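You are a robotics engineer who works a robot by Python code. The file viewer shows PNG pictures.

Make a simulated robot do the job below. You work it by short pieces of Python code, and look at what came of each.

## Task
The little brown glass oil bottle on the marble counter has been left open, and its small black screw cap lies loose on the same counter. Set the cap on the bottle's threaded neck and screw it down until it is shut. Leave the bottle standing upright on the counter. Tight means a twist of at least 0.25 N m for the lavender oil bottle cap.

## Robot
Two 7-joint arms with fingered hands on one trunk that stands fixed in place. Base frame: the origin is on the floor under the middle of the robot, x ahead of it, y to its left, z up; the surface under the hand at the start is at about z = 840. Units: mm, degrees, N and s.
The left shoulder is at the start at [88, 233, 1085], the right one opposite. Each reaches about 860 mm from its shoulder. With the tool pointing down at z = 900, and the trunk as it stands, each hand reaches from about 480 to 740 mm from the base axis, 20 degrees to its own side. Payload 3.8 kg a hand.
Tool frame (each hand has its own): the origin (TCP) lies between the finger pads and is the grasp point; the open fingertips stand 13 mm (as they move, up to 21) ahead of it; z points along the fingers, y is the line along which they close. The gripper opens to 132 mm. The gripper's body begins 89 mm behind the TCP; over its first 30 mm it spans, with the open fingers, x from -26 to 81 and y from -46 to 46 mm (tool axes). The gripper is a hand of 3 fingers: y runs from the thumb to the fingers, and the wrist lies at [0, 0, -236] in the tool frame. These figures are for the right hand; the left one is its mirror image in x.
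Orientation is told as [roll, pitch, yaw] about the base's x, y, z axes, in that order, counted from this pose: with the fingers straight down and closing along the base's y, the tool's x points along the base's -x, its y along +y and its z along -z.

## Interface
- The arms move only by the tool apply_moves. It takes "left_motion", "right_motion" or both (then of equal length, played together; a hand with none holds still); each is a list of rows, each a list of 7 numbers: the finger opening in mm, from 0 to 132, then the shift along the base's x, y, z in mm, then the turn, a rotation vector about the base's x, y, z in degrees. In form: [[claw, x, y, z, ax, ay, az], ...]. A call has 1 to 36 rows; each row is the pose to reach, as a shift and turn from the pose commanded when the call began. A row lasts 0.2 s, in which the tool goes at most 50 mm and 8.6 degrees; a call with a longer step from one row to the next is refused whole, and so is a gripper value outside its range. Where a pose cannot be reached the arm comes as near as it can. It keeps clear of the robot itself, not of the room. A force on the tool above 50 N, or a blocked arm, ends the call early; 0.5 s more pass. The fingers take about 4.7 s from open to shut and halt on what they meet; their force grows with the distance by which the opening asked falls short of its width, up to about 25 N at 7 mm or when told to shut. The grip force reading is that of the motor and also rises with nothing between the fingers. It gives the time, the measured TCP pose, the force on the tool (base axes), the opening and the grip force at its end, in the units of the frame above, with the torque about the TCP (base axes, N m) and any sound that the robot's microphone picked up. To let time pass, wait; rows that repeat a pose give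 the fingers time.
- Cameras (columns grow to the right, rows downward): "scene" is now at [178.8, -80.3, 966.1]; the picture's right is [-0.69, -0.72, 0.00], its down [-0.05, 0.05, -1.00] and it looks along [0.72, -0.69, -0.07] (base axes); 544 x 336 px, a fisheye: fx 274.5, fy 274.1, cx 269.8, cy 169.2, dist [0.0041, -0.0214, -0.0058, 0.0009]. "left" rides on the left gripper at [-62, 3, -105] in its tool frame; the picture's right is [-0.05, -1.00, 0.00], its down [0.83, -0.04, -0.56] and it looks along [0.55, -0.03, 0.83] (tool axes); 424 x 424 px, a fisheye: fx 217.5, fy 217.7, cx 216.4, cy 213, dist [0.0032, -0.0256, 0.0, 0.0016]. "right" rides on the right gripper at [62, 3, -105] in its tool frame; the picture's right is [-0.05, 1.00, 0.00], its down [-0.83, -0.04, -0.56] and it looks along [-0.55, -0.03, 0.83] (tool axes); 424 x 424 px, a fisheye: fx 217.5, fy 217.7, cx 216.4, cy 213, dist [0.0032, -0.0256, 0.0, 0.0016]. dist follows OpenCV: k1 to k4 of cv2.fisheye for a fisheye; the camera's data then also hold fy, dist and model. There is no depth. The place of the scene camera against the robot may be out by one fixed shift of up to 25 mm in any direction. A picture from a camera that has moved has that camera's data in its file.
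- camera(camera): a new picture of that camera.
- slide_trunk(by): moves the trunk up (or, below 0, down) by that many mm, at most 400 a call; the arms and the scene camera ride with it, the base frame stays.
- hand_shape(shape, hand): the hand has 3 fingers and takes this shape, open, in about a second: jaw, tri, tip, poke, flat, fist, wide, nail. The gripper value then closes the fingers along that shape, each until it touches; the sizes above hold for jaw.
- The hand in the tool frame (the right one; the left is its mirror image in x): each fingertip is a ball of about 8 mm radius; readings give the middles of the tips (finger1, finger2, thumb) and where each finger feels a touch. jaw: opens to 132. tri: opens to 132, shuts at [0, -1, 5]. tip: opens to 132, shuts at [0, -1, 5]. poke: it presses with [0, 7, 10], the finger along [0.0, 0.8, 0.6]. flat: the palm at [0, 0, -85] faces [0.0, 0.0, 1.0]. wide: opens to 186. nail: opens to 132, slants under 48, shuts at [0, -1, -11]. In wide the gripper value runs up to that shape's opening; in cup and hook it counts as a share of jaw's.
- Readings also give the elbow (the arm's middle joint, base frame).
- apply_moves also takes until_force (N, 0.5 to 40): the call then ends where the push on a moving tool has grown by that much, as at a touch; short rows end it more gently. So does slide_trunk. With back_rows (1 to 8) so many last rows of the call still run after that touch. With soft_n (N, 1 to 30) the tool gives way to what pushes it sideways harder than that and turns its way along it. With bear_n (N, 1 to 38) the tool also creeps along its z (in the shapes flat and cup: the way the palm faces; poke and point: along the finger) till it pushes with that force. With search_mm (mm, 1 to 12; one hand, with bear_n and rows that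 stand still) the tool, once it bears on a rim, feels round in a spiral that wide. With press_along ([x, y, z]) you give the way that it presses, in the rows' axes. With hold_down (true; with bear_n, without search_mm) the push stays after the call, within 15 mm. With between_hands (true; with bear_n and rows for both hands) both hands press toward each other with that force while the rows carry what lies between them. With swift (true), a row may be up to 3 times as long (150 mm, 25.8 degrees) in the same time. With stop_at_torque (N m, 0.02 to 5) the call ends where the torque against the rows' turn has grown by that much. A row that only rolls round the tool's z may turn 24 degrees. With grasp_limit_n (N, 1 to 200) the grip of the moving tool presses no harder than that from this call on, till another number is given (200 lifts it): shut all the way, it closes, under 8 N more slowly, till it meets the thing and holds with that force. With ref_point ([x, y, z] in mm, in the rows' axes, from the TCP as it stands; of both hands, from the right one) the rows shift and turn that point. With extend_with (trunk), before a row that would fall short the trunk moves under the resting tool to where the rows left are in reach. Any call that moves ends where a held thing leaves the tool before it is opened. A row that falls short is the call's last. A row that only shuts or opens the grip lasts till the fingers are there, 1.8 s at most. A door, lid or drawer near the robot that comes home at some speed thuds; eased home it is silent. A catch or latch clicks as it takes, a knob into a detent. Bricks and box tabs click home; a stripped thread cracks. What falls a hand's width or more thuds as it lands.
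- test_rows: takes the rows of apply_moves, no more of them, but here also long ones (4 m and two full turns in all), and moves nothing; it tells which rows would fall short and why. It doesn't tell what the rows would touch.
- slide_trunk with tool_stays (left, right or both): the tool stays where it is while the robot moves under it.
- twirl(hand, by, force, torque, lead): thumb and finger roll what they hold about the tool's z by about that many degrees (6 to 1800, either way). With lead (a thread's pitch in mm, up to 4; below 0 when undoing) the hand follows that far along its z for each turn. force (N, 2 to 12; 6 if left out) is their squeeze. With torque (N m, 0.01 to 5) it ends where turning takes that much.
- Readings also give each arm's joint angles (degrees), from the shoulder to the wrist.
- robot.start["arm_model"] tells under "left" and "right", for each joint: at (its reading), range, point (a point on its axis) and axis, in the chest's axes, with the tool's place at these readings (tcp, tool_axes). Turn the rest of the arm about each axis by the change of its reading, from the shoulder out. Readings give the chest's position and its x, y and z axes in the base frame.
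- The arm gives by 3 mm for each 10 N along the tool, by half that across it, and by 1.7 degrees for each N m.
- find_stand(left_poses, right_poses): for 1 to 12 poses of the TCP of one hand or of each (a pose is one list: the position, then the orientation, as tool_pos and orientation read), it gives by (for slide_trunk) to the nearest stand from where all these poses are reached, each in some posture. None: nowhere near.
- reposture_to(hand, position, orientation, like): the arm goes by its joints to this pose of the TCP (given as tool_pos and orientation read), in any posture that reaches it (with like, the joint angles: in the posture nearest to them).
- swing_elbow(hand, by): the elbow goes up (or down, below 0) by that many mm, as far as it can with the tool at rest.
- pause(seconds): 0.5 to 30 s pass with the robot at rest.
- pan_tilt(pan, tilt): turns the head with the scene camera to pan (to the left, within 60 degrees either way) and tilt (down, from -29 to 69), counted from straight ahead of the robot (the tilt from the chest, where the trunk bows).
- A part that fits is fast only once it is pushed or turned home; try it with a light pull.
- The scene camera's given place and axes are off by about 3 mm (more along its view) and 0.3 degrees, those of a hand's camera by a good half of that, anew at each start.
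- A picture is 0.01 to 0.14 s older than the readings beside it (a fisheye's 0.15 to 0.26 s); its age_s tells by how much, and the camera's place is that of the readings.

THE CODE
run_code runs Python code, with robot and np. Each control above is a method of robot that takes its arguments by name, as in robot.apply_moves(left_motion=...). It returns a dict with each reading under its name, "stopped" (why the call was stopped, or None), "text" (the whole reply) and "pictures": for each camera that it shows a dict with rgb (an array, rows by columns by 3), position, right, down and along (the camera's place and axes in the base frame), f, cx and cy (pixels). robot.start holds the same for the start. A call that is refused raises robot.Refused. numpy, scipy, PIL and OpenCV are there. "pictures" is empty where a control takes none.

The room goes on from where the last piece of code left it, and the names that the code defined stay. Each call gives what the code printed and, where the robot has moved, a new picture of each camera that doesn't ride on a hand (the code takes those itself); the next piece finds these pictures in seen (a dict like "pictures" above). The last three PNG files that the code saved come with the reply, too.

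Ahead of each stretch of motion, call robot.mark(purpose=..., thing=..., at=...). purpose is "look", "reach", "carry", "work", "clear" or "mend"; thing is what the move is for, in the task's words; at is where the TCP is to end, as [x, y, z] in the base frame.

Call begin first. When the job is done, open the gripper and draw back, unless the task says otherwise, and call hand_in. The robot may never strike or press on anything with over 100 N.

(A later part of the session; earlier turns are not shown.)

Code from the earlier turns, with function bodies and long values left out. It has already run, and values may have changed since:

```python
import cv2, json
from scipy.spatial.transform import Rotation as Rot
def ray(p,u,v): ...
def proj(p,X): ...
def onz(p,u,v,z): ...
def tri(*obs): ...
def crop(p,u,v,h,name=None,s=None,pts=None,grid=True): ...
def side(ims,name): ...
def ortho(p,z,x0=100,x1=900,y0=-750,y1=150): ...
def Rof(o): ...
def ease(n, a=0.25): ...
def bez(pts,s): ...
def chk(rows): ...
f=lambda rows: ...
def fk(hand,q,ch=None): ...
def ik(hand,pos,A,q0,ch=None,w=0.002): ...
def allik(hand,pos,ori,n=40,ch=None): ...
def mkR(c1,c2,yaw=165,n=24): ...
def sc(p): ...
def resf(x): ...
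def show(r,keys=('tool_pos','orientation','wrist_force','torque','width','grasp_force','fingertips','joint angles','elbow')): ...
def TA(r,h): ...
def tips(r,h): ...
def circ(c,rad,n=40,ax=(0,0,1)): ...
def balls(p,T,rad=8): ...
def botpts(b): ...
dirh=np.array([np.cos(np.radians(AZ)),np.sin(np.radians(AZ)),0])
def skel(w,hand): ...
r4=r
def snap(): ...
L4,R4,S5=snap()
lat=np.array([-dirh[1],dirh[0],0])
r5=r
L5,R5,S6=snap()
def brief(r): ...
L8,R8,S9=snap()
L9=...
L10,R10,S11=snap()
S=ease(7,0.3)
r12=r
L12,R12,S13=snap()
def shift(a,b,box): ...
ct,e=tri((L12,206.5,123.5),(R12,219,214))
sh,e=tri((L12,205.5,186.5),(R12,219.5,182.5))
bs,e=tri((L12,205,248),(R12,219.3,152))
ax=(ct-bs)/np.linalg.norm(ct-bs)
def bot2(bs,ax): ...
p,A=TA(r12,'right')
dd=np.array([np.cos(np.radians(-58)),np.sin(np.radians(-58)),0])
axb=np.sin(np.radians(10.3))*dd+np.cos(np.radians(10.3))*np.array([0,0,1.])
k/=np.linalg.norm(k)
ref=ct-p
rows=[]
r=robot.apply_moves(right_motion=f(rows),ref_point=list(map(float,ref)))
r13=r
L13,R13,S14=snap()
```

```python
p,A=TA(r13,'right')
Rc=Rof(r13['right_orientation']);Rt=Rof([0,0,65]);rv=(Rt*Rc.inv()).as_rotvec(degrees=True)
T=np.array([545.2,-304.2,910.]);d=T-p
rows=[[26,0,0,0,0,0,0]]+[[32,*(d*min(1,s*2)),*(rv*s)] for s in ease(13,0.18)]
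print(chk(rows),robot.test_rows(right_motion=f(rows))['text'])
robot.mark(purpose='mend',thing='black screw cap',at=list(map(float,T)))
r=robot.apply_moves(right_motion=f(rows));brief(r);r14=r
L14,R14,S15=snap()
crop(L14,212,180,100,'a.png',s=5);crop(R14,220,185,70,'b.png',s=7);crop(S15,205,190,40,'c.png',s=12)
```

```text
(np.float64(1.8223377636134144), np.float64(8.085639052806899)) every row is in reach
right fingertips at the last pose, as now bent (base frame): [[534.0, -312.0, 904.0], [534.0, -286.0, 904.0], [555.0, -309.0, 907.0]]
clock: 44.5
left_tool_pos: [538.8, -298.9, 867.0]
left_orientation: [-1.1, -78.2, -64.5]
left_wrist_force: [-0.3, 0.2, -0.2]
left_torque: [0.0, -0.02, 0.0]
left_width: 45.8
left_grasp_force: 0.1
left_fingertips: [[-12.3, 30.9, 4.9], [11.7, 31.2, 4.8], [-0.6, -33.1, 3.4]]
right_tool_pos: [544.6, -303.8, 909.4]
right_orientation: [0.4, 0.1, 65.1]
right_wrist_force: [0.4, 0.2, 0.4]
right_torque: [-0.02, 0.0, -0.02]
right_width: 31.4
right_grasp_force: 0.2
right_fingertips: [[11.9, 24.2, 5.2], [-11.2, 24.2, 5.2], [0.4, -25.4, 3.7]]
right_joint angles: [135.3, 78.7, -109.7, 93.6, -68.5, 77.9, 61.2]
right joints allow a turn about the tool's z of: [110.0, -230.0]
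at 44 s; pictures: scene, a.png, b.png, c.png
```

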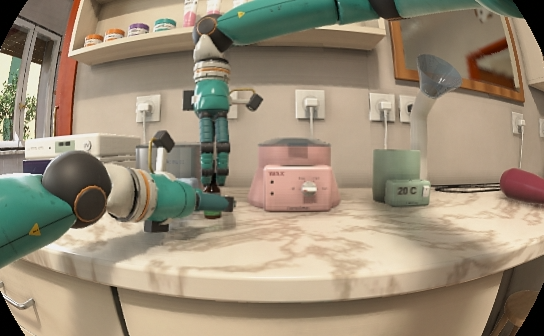

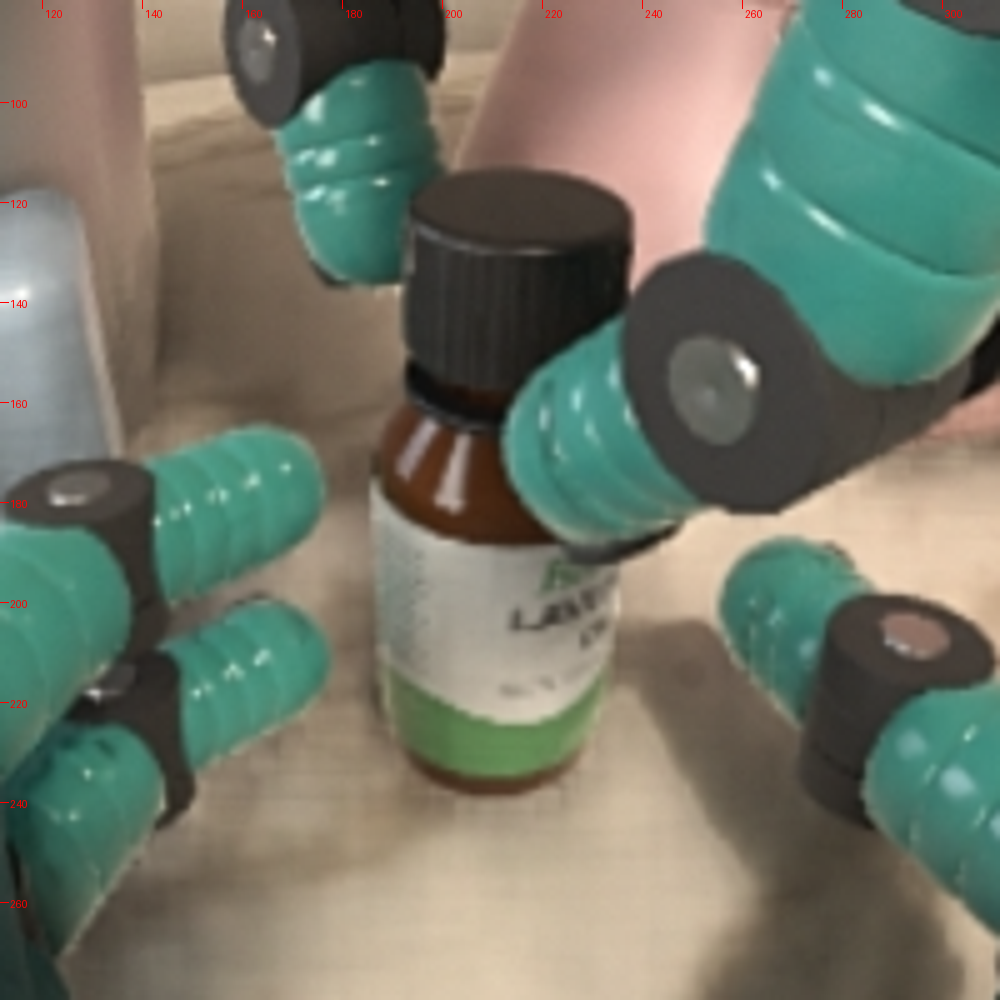

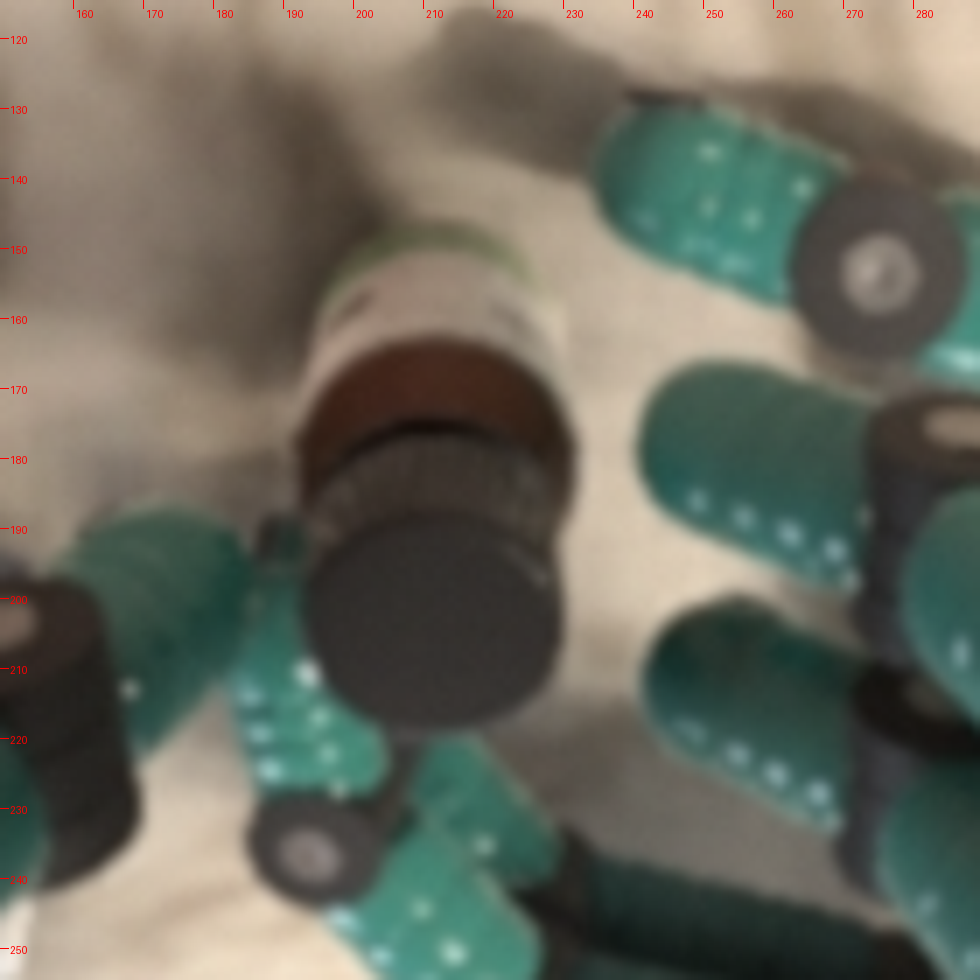

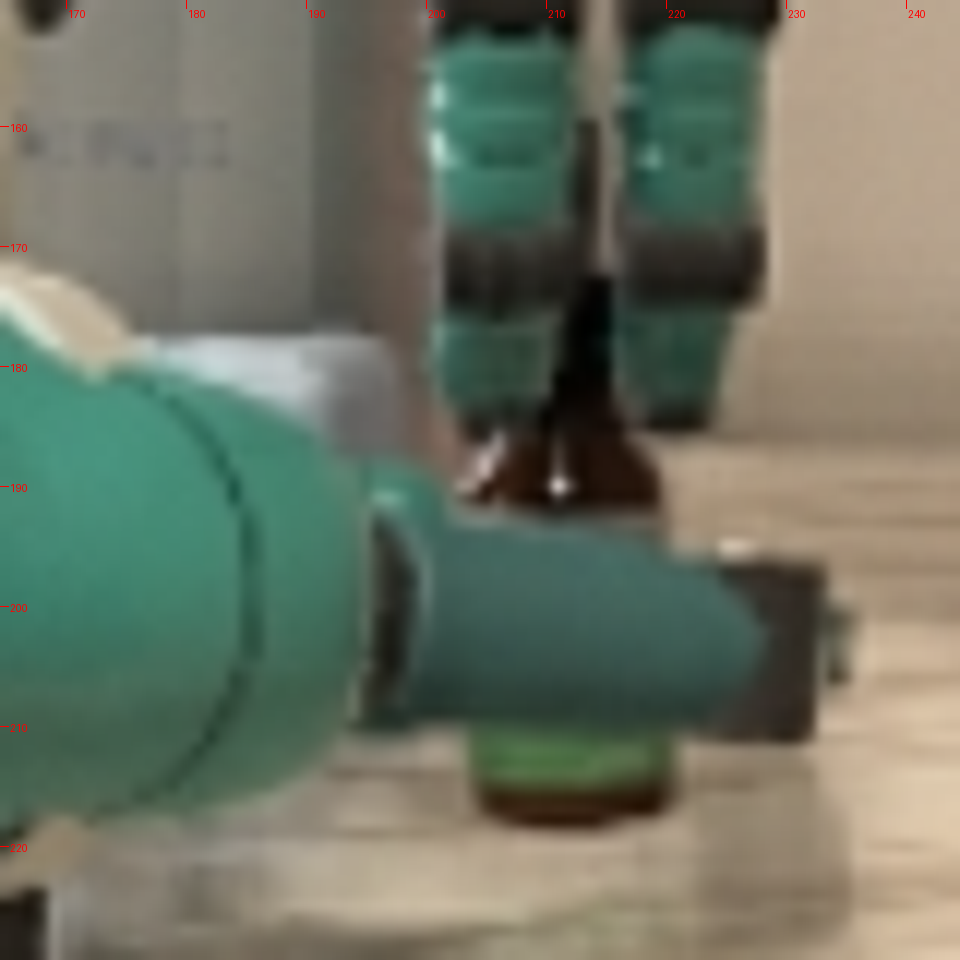

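```python
def frontfit(p,v,u,z,rad):
    X=onz(p,u,v,z);h=X-p['position'];h[2]=0;h/=np.linalg.norm(h);return X+rad*h
for nme,p_,r_,a,b in (('L4',L4,r4,(216.5,194.7),(213.5,244.8)),('L5',L5,r5,(212.5,198.7),(211.3,247.5)),('L14',L14,r14,(211.5,188.3),(209,238.3))):
    tp,A=TA(r_,'left')
    s1=frontfit(p_,a[1],a[0],881.3,14.5);s2=frontfit(p_,b[1],b[0],840.5,13.5)
    print(nme,s1,s2,((s1-tp)@dirh).round(1),((s2-tp)@dirh).round(1),((s1-tp)@lat).round(1),((s2-tp)@lat).round(1))
th=onz(R14,246,140.5,866);bo=onz(R14,212,181,881.3);print(th,bo,(th-bo)@dirh,(th-bo)@lat)
ct=onz(R14,211.5,203,911.5);tp,A=TA(r14,'right');print(ct,(ct-tp)@A,(onz(R14,216.5,201,909.4+0.7)-tp)@A)
b=np.array([*s1[:2],840])
crop(L14,214,150,45,'a.png',s=11,pts=np.vstack([circ(b+[0,0,71.5],10.7),circ(b+[0,0,57],10.7),circ(b+[0,0,52.3],10.9),circ(b+[0,0,41.3],14.5)]))
```

```text
L4 [ 539.93 -301.25  881.3 ] [ 539.44 -300.73  840.5 ] 3.6 2.9 -2.2 -2.4
L5 [ 540.63 -297.77  881.3 ] [ 539.87 -298.25  840.5 ] 0.9 1.0 0.1 -0.8
L14 [ 545.3  -306.21  881.3 ] [ 544.8  -304.94  840.5 ] 9.4 8.0 2.8 2.9
[ 515.37 -315.52  866.  ] [ 547.68 -304.96  881.3 ] -4.080309564667545 -33.74835864222647
[ 547.21 -305.63  911.5 ] [ 0.56 -3.13 -2.12] [ 0.87 -0.35 -0.7 ]
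at 44 s; pictures: a.png
```

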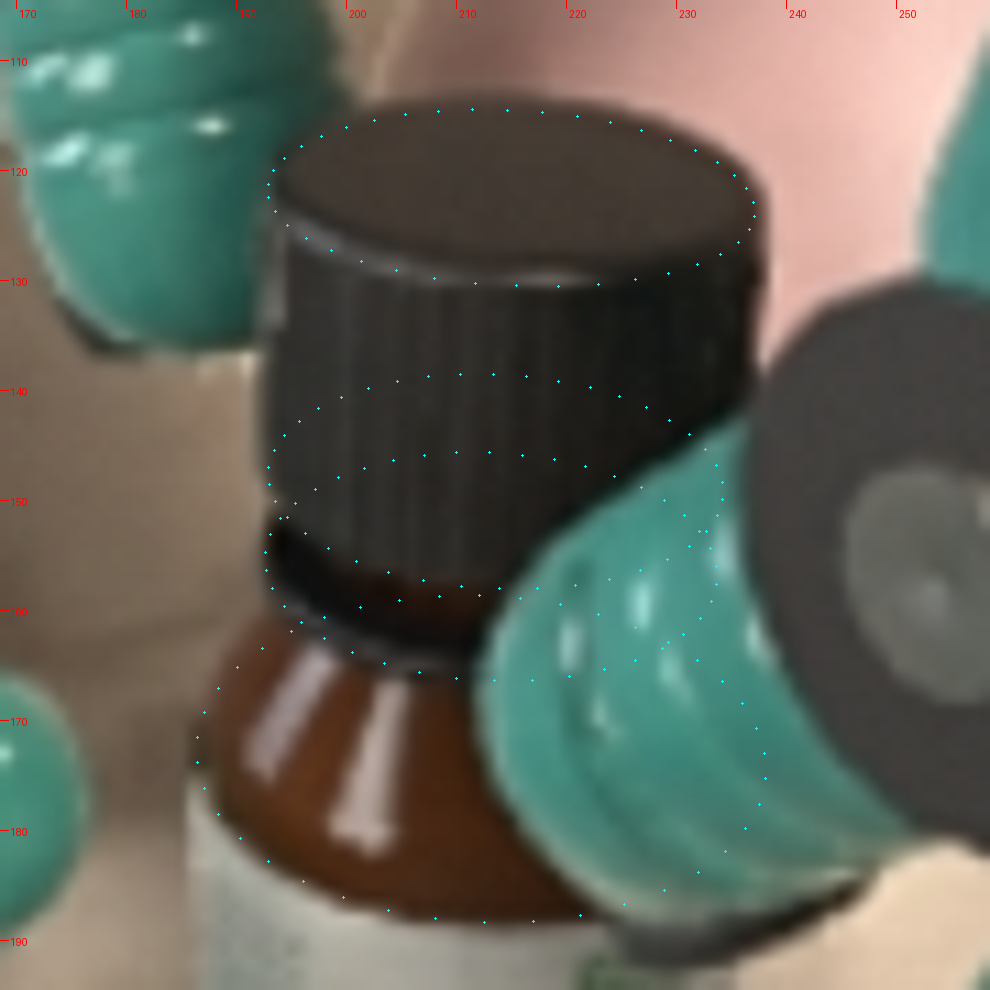

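```python
tp,A=TA(r14,'right')
dl=3.1*dirh+2.8*lat; dr=-2.2*A[:,1]-1.5*A[:,0]
rl=[[42,*(dl*.6),0,0,0],[37,*dl,0,0,0],[0,*dl,0,0,0],[0,*dl,0,0,0]]
rr=[[32,*(dr*.6),0,0,0],[32,*dr,0,0,0],[26,*dr,0,0,0],[26,*dr,0,0,0]]
robot.mark(purpose='mend',thing='oil bottle',at=[542.6,-300.5,867])
r=robot.apply_moves(left_motion=f(rl),right_motion=f(rr));brief(r);r15=r
L15,R15,S16=snap()
crop(L15,212,190,70,'a.png',s=7);crop(R15,220,185,70,'b.png',s=7)
```

```text
clock: 46.3
left_tool_pos: [542.7, -299.9, 868.5]
left_orientation: [-1.1, -78.2, -64.5]
left_wrist_force: [-0.1, 0.2, 1.1]
left_mean force: [-0.2, 0.45, 0.21]
left_torque: [-0.01, 0.02, 0.0]
left_width: 25.2
left_grasp_force: 25.2
left_fingertips: [[-12.2, 20.3, 5.2], [11.8, 19.9, 5.4], [-0.4, -18.0, 2.7]]
left_touch: [[-11.1, 15.2, 4.0], [11.0, 14.6, 5.9], [-0.1, -11.9, 3.6]]
right_tool_pos: [544.8, -304.5, 910.2]
right_orientation: [0.4, 0.1, 65.0]
right_wrist_force: [0.1, -0.1, 0.0]
right_mean force: [-0.25, 0.44, 0.42]
right_torque: [-0.03, 0.0, -0.01]
right_width: 25.6
right_grasp_force: 0.1
right_fingertips: [[12.4, 20.5, 5.7], [-11.8, 22.5, 6.5], [0.4, -22.2, 4.1]]
right_joint angles: [135.2, 78.4, -109.6, 93.0, -68.4, 77.9, 61.0]
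right joints allow a turn about the tool's z of: [120.0, -230.0]
at 46 s; pictures: scene, a.png, b.png
```

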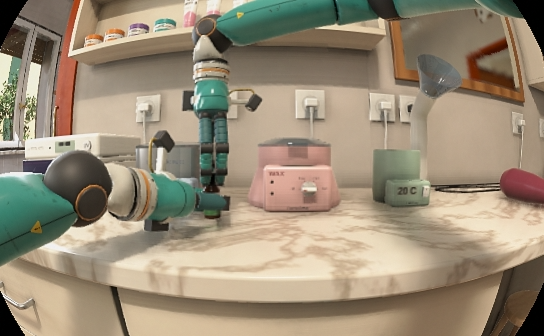

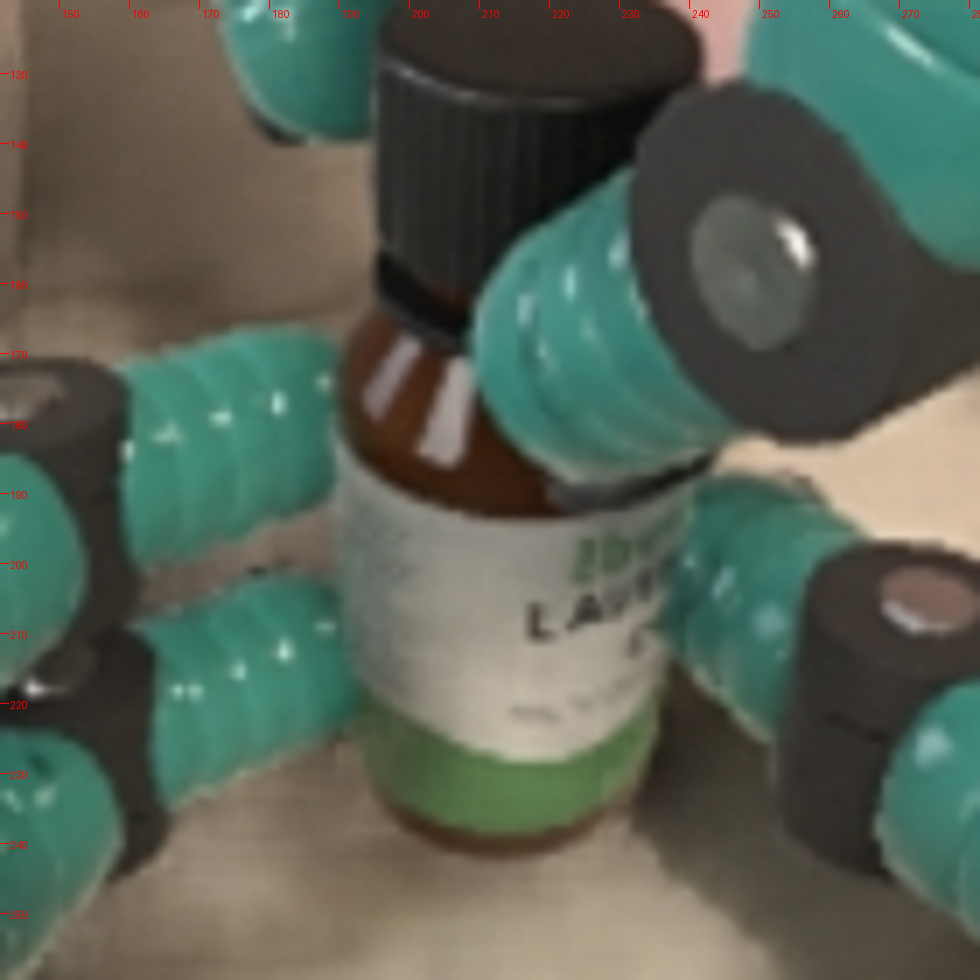

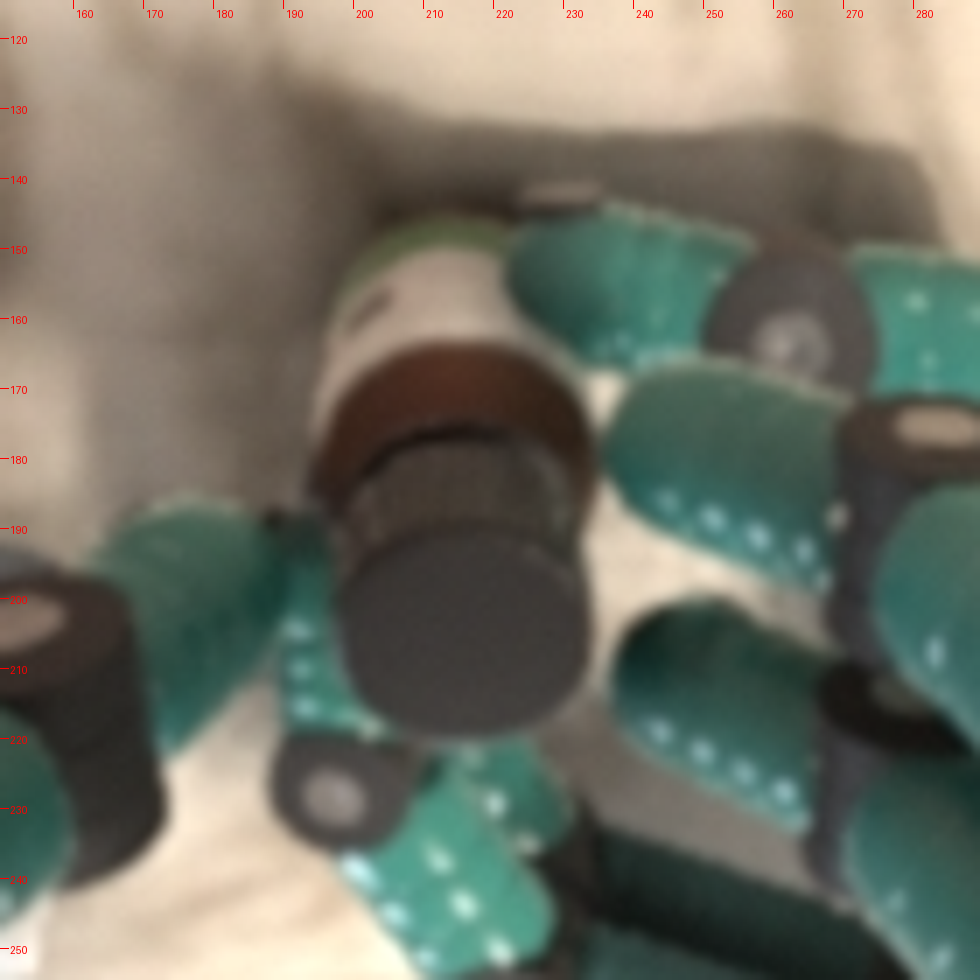

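```python
tp,A=TA(r15,'right')
dr=-1.8*A[:,0]-0.3*A[:,1]
robot.mark(purpose='reach',thing='black screw cap',at=[545.6,-303,910])
r=robot.apply_moves(right_motion=f([[23,*dr,0,0,0],[0,*dr,0,0,0],[0,*dr,0,0,0]]),grasp_limit_n=200);brief(r);r16=r
L16,R16,S17=snap()
crop(L16,212,190,70,'a.png',s=7);crop(R16,220,185,70,'b.png',s=7)
```

```text
clock: 48.0
left_tool_pos: [542.6, -300.1, 868.5]
left_orientation: [-0.8, -78.2, -64.8]
left_wrist_force: [0.0, -1.0, 1.5]
left_mean force: [0.01, -0.29, 0.52]
left_torque: [0.04, -0.02, -0.02]
left_width: 25.1
left_grasp_force: 24.9
left_fingertips: [[-12.2, 20.3, 5.2], [11.8, 19.9, 5.4], [-0.4, -18.0, 2.7]]
left_touch: [[-11.6, 14.7, 4.3], [10.7, 15.0, 6.0], [-0.1, -12.7, 3.5]]
right_tool_pos: [548.3, -302.7, 909.2]
right_orientation: [0.4, 0.2, 65.1]
right_wrist_force: [1.0, 0.9, 1.0]
right_mean force: [0.18, 0.25, -0.2]
right_torque: [-0.02, 0.03, 0.04]
right_width: 13.2
right_grasp_force: 17.8
right_fingertips: [[12.0, 15.4, 4.9], [-12.9, 10.9, 4.4], [-0.6, -14.9, 2.4]]
right_touch: [[8.1, 10.8, 5.4], [-6.2, 8.2, 3.7], [2.0, -8.4, 2.3]]
right_joint angles: [135.1, 78.0, -109.5, 92.7, -68.3, 77.9, 61.0]
right joints allow a turn about the tool's z of: [120.0, -230.0]
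at 48 s; pictures: scene, a.png, b.png
```

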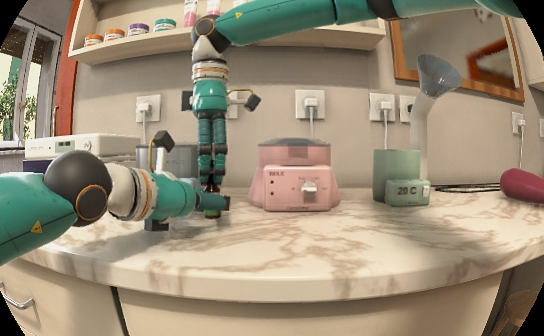

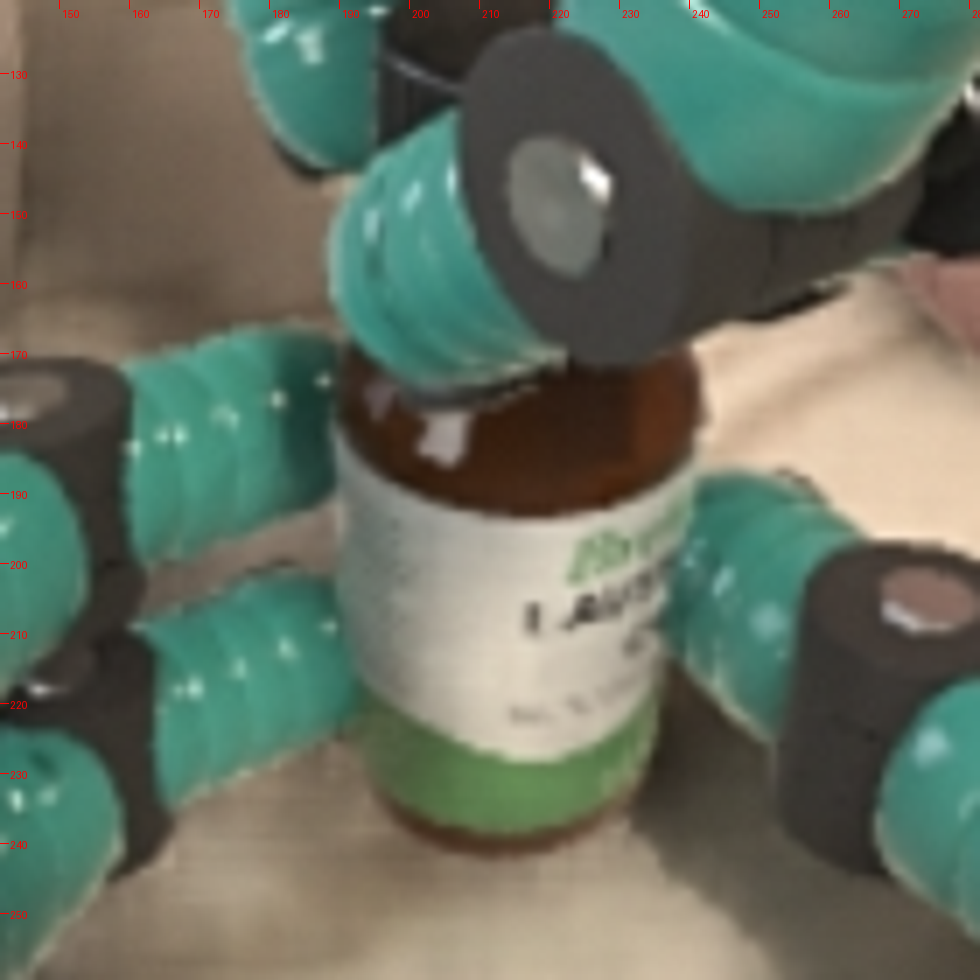

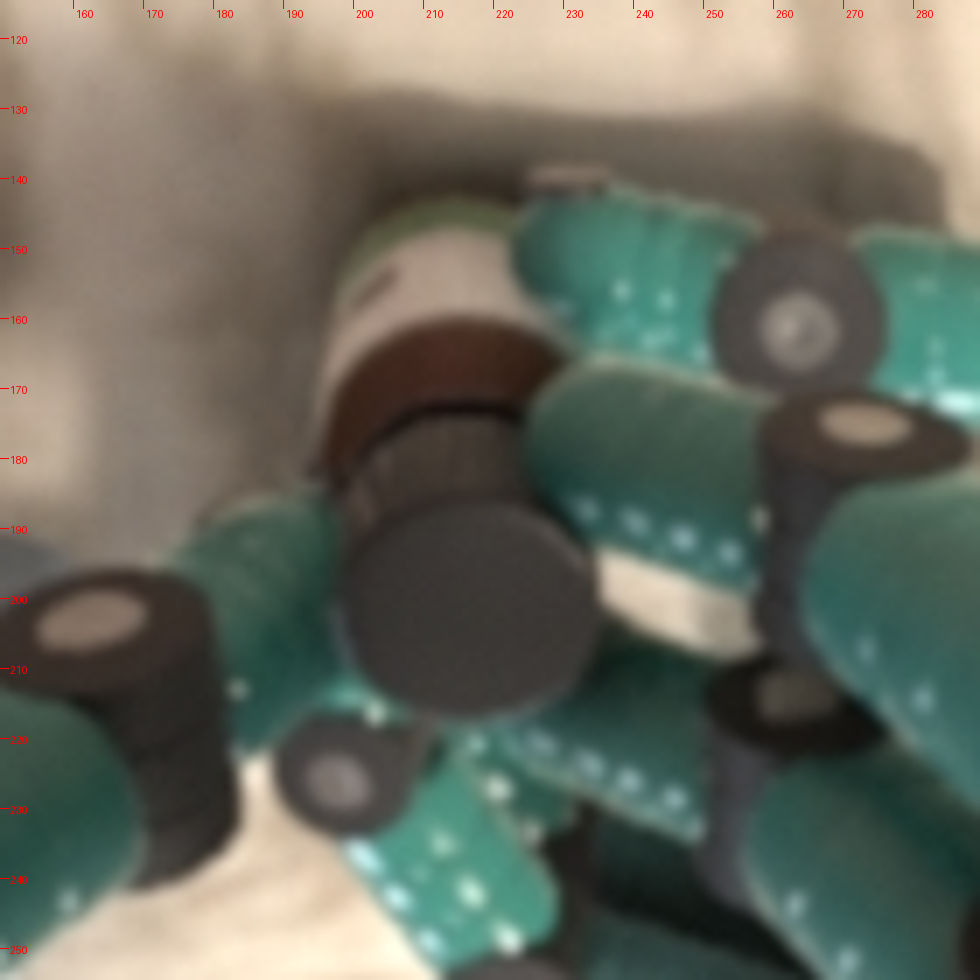

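```python
r=robot.pause(seconds=0.5);brief(r);r17=r
```

```text
clock: 48.5
left_tool_pos: [542.7, -300.0, 868.5]
left_orientation: [-0.7, -78.1, -64.9]
left_wrist_force: [-0.1, -0.6, -0.1]
left_mean force: [-0.4, -0.19, 0.14]
left_torque: [0.06, -0.05, -0.01]
left_width: 25.1
left_grasp_force: 25.4
left_fingertips: [[-12.2, 20.3, 5.2], [11.8, 19.9, 5.4], [-0.4, -18.0, 2.7]]
left_touch: [[-10.3, 14.5, 3.9], [10.9, 15.0, 6.3], [0.7, -12.0, 3.6]]
right_tool_pos: [548.3, -302.6, 909.2]
right_orientation: [0.4, 0.2, 65.1]
right_wrist_force: [0.9, 0.0, -0.1]
right_mean force: [0.14, -0.07, -0.09]
right_torque: [-0.04, 0.04, 0.08]
right_width: 13.1
right_grasp_force: 17.7
right_fingertips: [[12.0, 15.4, 4.9], [-12.9, 10.9, 4.4], [-0.6, -14.9, 2.4]]
right_touch: [[8.2, 9.9, 5.0], [-6.9, 7.9, 3.6], [2.0, -9.2, 2.5]]
right_joint angles: [135.1, 78.0, -109.5, 92.7, -68.3, 77.9, 61.0]
at 49 s; pictures: scene
```

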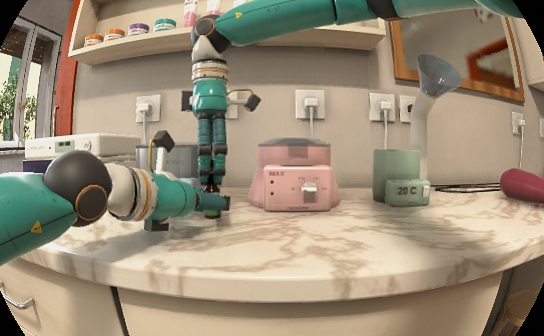

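```python
robot.mark(purpose='work',thing='black screw cap',at=[547,-303,908])
r=robot.apply_moves(right_motion=[[0,0,0,0,0,0,0]]*3,bear_n=6,grasp_limit_n=30);brief(r);r18=r
L18,R18,S18=snap()
crop(L18,212,190,70,'a.png',s=5);crop(R18,220,185,70,'b.png',s=5)
```

```text
clock: 49.3
left_tool_pos: [542.6, -299.8, 868.4]
left_orientation: [-0.7, -78.0, -64.8]
left_wrist_force: [0.7, 0.3, 0.3]
left_mean force: [0.26, -0.23, 0.17]
left_torque: [0.05, 0.02, -0.05]
left_width: 25.1
left_grasp_force: 24.6
left_fingertips: [[-12.2, 20.3, 5.2], [11.8, 19.9, 5.4], [-0.4, -18.0, 2.7]]
left_touch: [[-10.9, 15.6, 3.9], [10.6, 14.9, 6.6], [-0.1, -11.8, 3.9]]
right_tool_pos: [547.5, -302.0, 906.8]
right_orientation: [0.3, 0.1, 65.1]
right_wrist_force: [0.3, -1.2, 5.1]
right_mean force: [0.38, 0.07, 3.81]
right_torque: [0.0, 0.05, 0.08]
right_width: 13.1
right_grasp_force: 24.5
right_fingertips: [[12.0, 15.4, 4.9], [-12.5, 10.1, 4.0], [-0.1, -14.4, 3.4]]
right_touch: [[7.6, 11.0, 4.9], [-7.5, 6.8, 3.7], [1.8, -9.8, 3.4]]
right_joint angles: [134.9, 77.9, -109.5, 92.7, -68.4, 77.7, 61.0]
right joints allow a turn about the tool's z of: [110.0, -230.0]
at 49 s; pictures: scene, a.png, b.png
```

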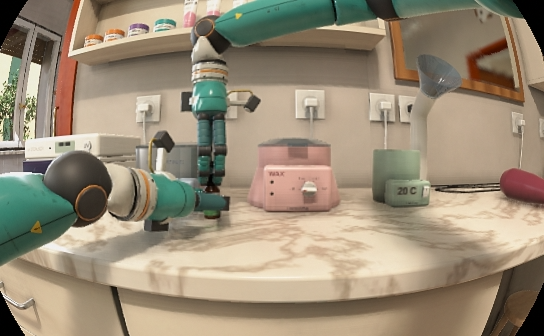

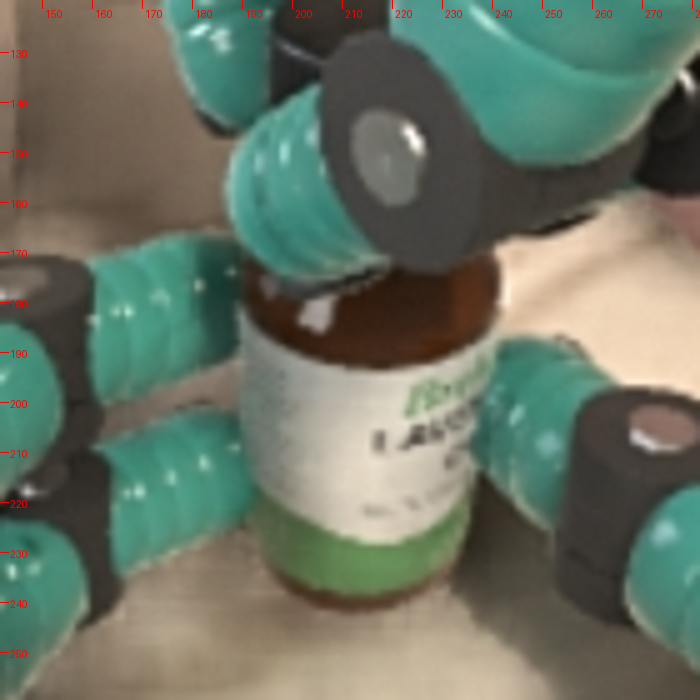

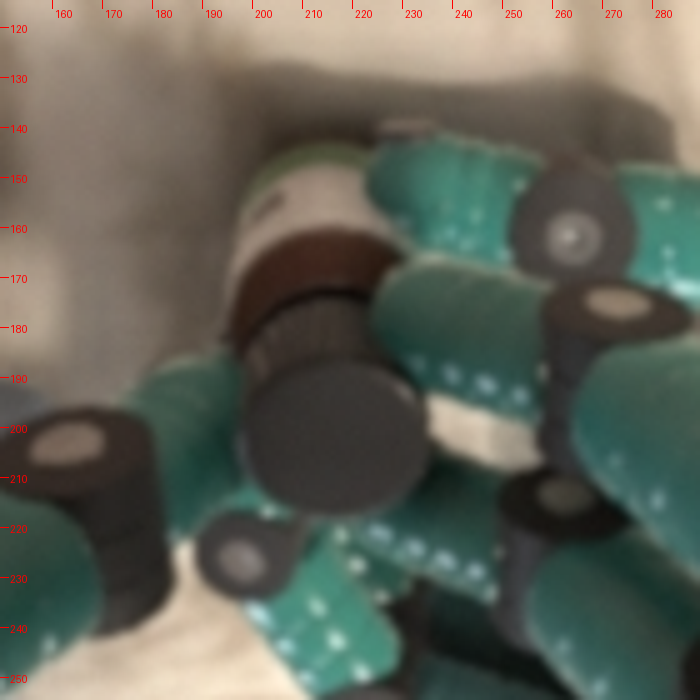

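```python
tp,A=TA(r18,'right')
ref=2.0*A[:,0]+2.2*A[:,1]
ang=np.cumsum([3,3,3,3]+[2.5]*12)
rows=[[0,*(Rof([0,0,-a]).apply(A[:,0])*0.055*a),0,0,-a] for a in ang]
r=robot.apply_moves(right_motion=f(rows),bear_n=7,stop_at_torque=0.25,ref_point=list(map(float,ref)));brief(r);r19=r
L19,R19,S19=snap()
crop(L19,212,190,70,'a.png',s=6);crop(R19,220,185,70,'b.png',s=6);crop(S19,205,190,40,'c.png',s=10)
```

```text
clock: 54.6
left_tool_pos: [542.8, -299.9, 869.5]
left_orientation: [0.1, -78.1, -66.6]
left_wrist_force: [0.0, -1.2, -0.3]
left_torque: [0.02, -0.04, -0.3]
left_width: 24.9
left_grasp_force: 24.8
left_fingertips: [[-12.1, 20.7, 5.1], [11.3, 20.9, 5.3], [0.2, -16.9, 2.2]]
left_touch: [[-10.8, 16.4, 4.2], [11.0, 15.7, 6.8], [-0.2, -11.8, 4.3]]
right_tool_pos: [547.2, -302.6, 908.0]
right_orientation: [0.2, -0.2, 33.9]
right_wrist_force: [0.0, 0.5, 1.4]
right_torque: [0.0, 0.02, 0.27]
right_width: 13.0
right_grasp_force: 25.0
right_fingertips: [[11.9, 12.8, 3.6], [-12.3, 11.1, 4.9], [0.3, -14.7, 2.6]]
right_touch: [[9.1, 9.7, 3.9], [-6.9, 7.9, 5.6], [1.7, -9.4, 2.8]]
right_joint angles: [135.7, 78.2, -110.5, 93.0, -68.1, 77.0, 92.0]
right joints allow a turn about the tool's z of: [80.0, -260.0]
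stopped in row 13 (right hand): the torque grew by the amount asked; the commanded pose is now the measured one
at 55 s; pictures: scene, a.png, b.png, c.png
```

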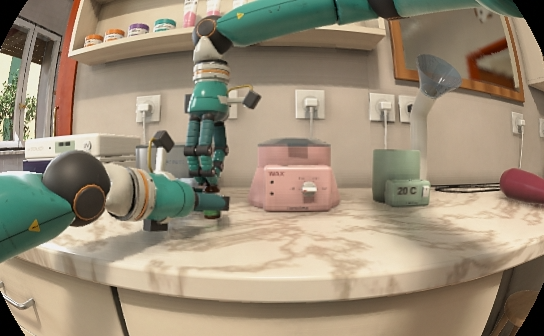

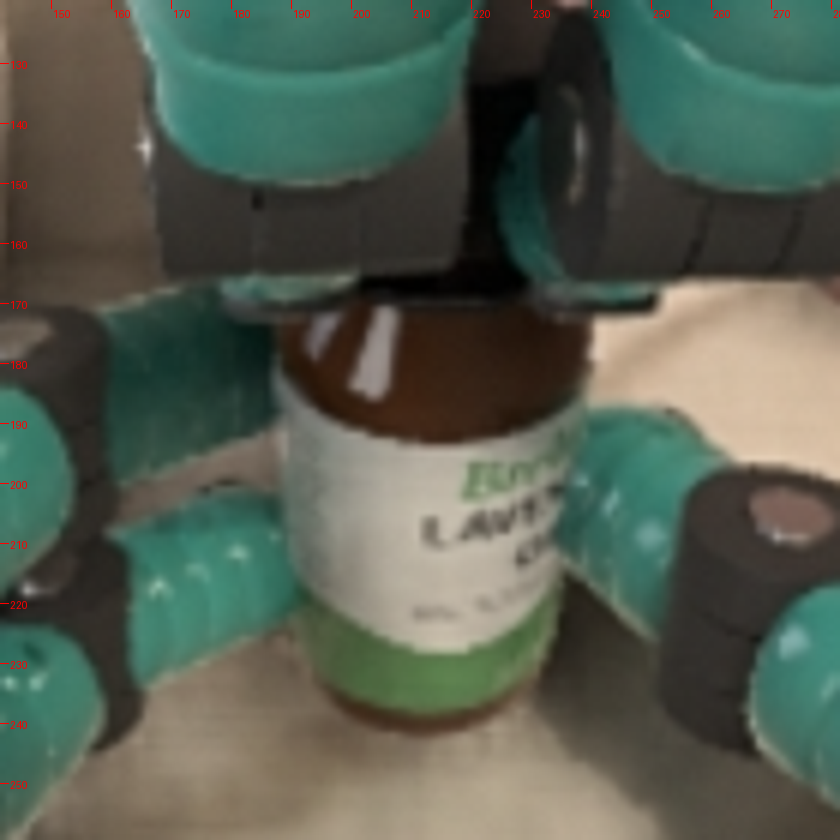

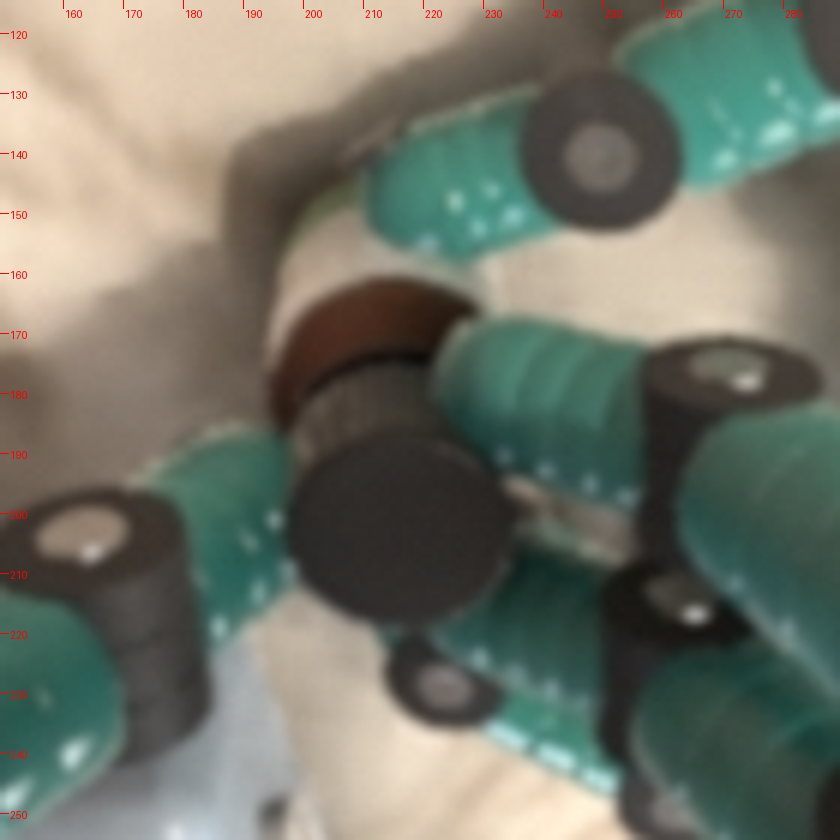

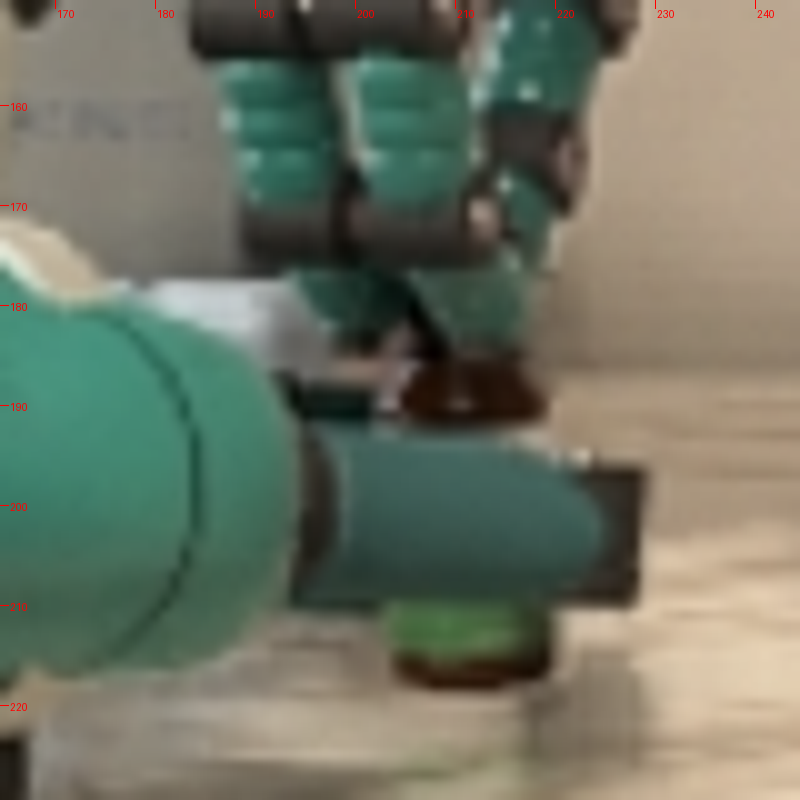

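```python
tp,A=TA(r19,'right')
ref=1.0*A[:,0]+1.5*A[:,1]
ang=np.cumsum([0.01,2.5,2.5,2.5,2,2,1.5])
rows=[[0,*(Rof([0,0,-a]).apply(A[:,0])*0.05*a),0,0,-a] for a in ang]
r=robot.apply_moves(right_motion=f(rows),bear_n=7,stop_at_torque=0.10,ref_point=list(map(float,ref)));brief(r);r20=r
L20,R20,S20=snap()
crop(L20,212,190,70,'a.png',s=6);crop(R20,220,185,70,'b.png',s=6);crop(S20,205,190,40,'c.png',s=10)
```

```text
clock: 57.3
left_tool_pos: [541.3, -299.3, 868.4]
left_orientation: [-0.7, -78.0, -65.6]
left_wrist_force: [1.1, 0.3, 0.3]
left_torque: [-0.01, 0.07, -0.2]
left_width: 24.6
left_grasp_force: 25.0
left_fingertips: [[-12.1, 20.7, 5.1], [11.3, 20.9, 5.3], [-0.6, -17.3, 2.1]]
left_touch: [[-10.9, 15.5, 3.3], [11.0, 16.0, 6.8], [-0.5, -11.7, 3.7]]
right_tool_pos: [547.1, -303.9, 906.2]
right_orientation: [0.4, -0.2, 20.6]
right_wrist_force: [-1.3, -2.2, 7.0]
right_torque: [0.05, -0.02, 0.19]
right_width: 13.2
right_grasp_force: 24.9
right_fingertips: [[12.5, 11.2, 2.5], [-11.7, 12.6, 4.9], [-0.3, -14.7, 3.7]]
right_touch: [[8.5, 7.9, 2.8], [-8.0, 9.3, 5.6], [0.4, -8.7, 4.5]]
right_joint angles: [135.9, 78.5, -111.1, 93.4, -67.9, 76.5, 105.1]
right joints allow a turn about the tool's z of: [70.0, -280.0]
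at 57 s; pictures: scene, a.png, b.png, c.png
```

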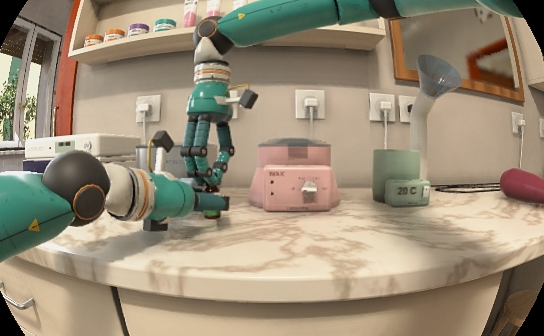

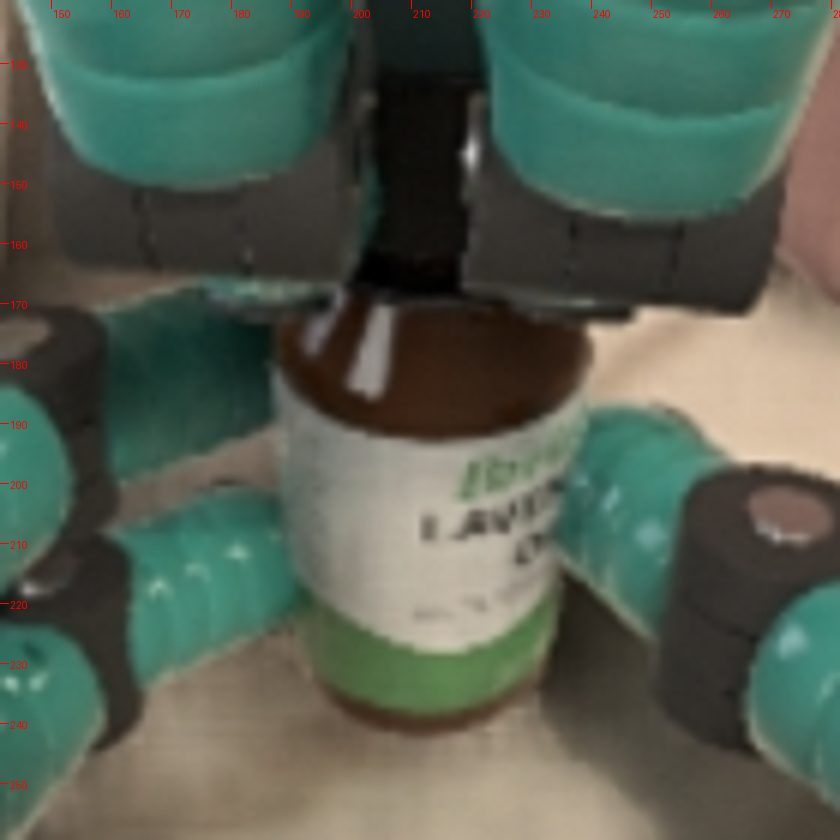

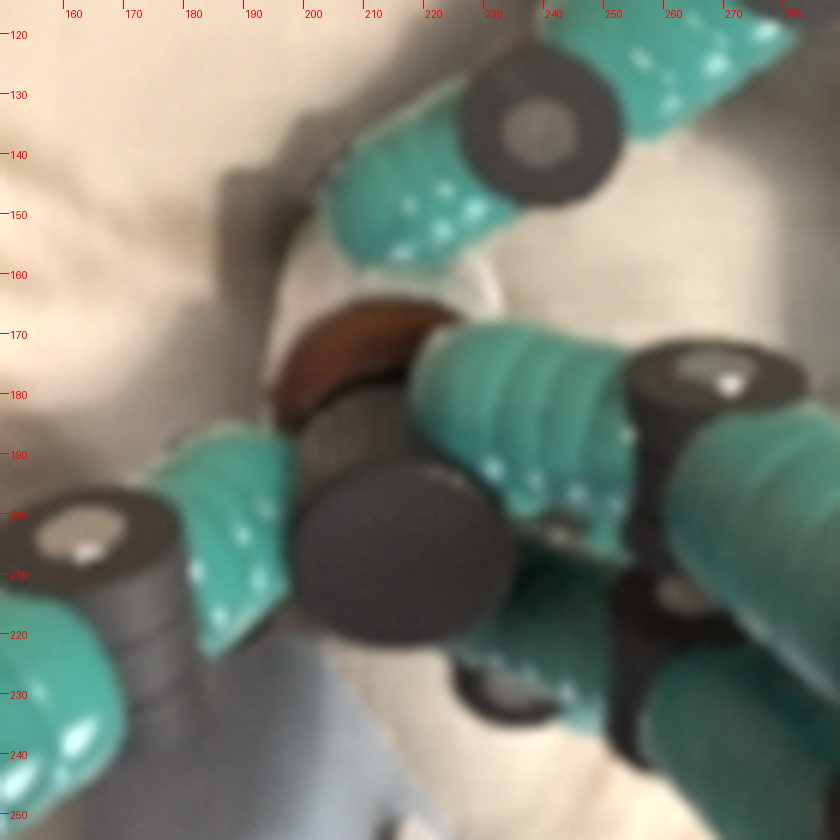

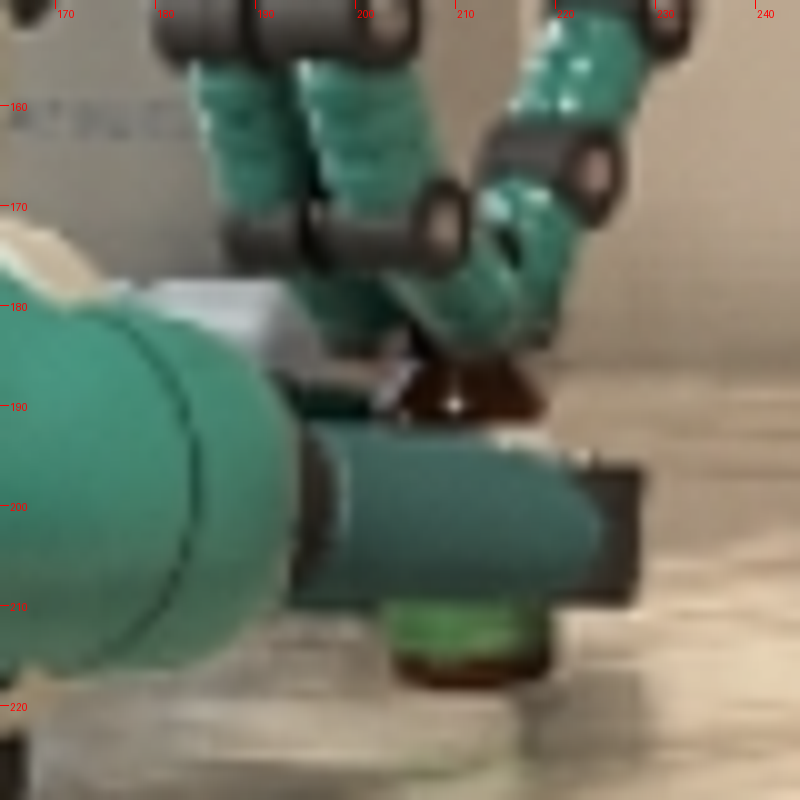

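```python
print(r20['text'])
for nme,box in (('text',(214,200,231,216)),('thumbjoint',(258,196,286,214)),('upjoint',(135,172,160,184)),('base',(197,232,228,245))):
    print(nme,[shift(L15,x,box) for x in (L16,L18,L19,L20)], shift(L19,L20,box))
def bright(p,g=0.5,k=1.6):
    q=dict(p);q['rgb']=np.clip(255*k*(p['rgb']/255.)**g,0,255).astype(np.uint8);return q
def stretch(p,lo=5,hi=55):
    q=dict(p);q['rgb']=np.clip((p['rgb'].astype(float)-lo)*255/(hi-lo),0,255).astype(np.uint8);return q
side([crop(stretch(x),214,150,30,s=10) for x in (L15,L19,L20)],'a.png')
side([crop(stretch(x,15,80),214,188,20,s=11) for x in (R15,R18,R19,R20)],'b.png')
```

```text
clock: 57.3
left_tool_pos: [541.3, -299.3, 868.4]
left_orientation: [-0.7, -78.0, -65.6]
left_wrist_force: [1.1, 0.3, 0.3]
left_torque: [-0.01, 0.07, -0.2]
left_width: 24.6
left_grasp_force: 25.0
left_shape: jaw
left_fingertips: [[-12.1, 20.7, 5.1], [11.3, 20.9, 5.3], [-0.6, -17.3, 2.1]]
left_touch: [[-10.9, 15.5, 3.3], [11.0, 16.0, 6.8], [-0.5, -11.7, 3.7]]
left_joint angles: [80.8, 10.7, -54.2, 80.6, -148.8, 23.9, -72.3]
left_elbow: [339.7, 192.0, 881.3]
right_tool_pos: [547.1, -303.9, 906.2]
right_orientation: [0.4, -0.2, 20.6]
right_wrist_force: [-1.3, -2.2, 7.0]
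right_torque: [0.05, -0.02, 0.19]
right_width: 13.2
right_grasp_force: 24.9
right_shape: jaw
right_fingertips: [[12.5, 11.2, 2.5], [-11.7, 12.6, 4.9], [-0.3, -14.7, 3.7]]
right_touch: [[8.5, 7.9, 2.8], [-8.0, 9.3, 5.6], [0.4, -8.7, 4.5]]
right_joint angles: [135.9, 78.5, -111.1, 93.4, -67.9, 76.5, 105.1]
right_elbow: [296.5, -454.6, 1203.5]
right joints allow a turn about the tool's z of: [70.0, -280.0]
trunk travel left (down, up): [-373.0, 109.0]
chest position: [41.6, 0.8, 1072.2]
chest axes: [[0.8912, -0.0001, -0.4536], [0.0, 1.0, -0.0002], [0.4536, 0.0002, 0.8912]]
head pan, tilt: [-43.6, 3.9]
text [(array([-0.25, -0.12]), 0.92), (array([-0.62, -0.12]), 0.89), (array([-4.5 ,  0.25]), 0.87), (array([-5.,  0.]), 0.87)] (array([-0.25, -0.25]), 0.94)
thumbjoint [(array([-0.12,  0.  ]), 0.99), (array([-0.25,  0.  ]), 0.99), (array([-0.88,  0.25]), 0.96), (array([-1.12,  0.12]), 0.97)] (array([-0.12,  0.  ]), 0.99)
upjoint [(array([ 0.62, -0.12]), 0.97), (array([ 0.5 , -0.12]), 0.97), (array([-0.12, -0.38]), 0.91), (array([-0.38, -0.5 ]), 0.89)] (array([-0.12, -0.12]), 0.97)
base [(array([-0.25, -0.12]), 0.99), (array([-0.12, -0.12]), 0.99), (array([-1.12, -0.12]), 0.97), (array([-1.12, -0.12]), 0.97)] (array([0., 0.]), 0.99)
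at 57 s; pictures: a.png, b.png
```

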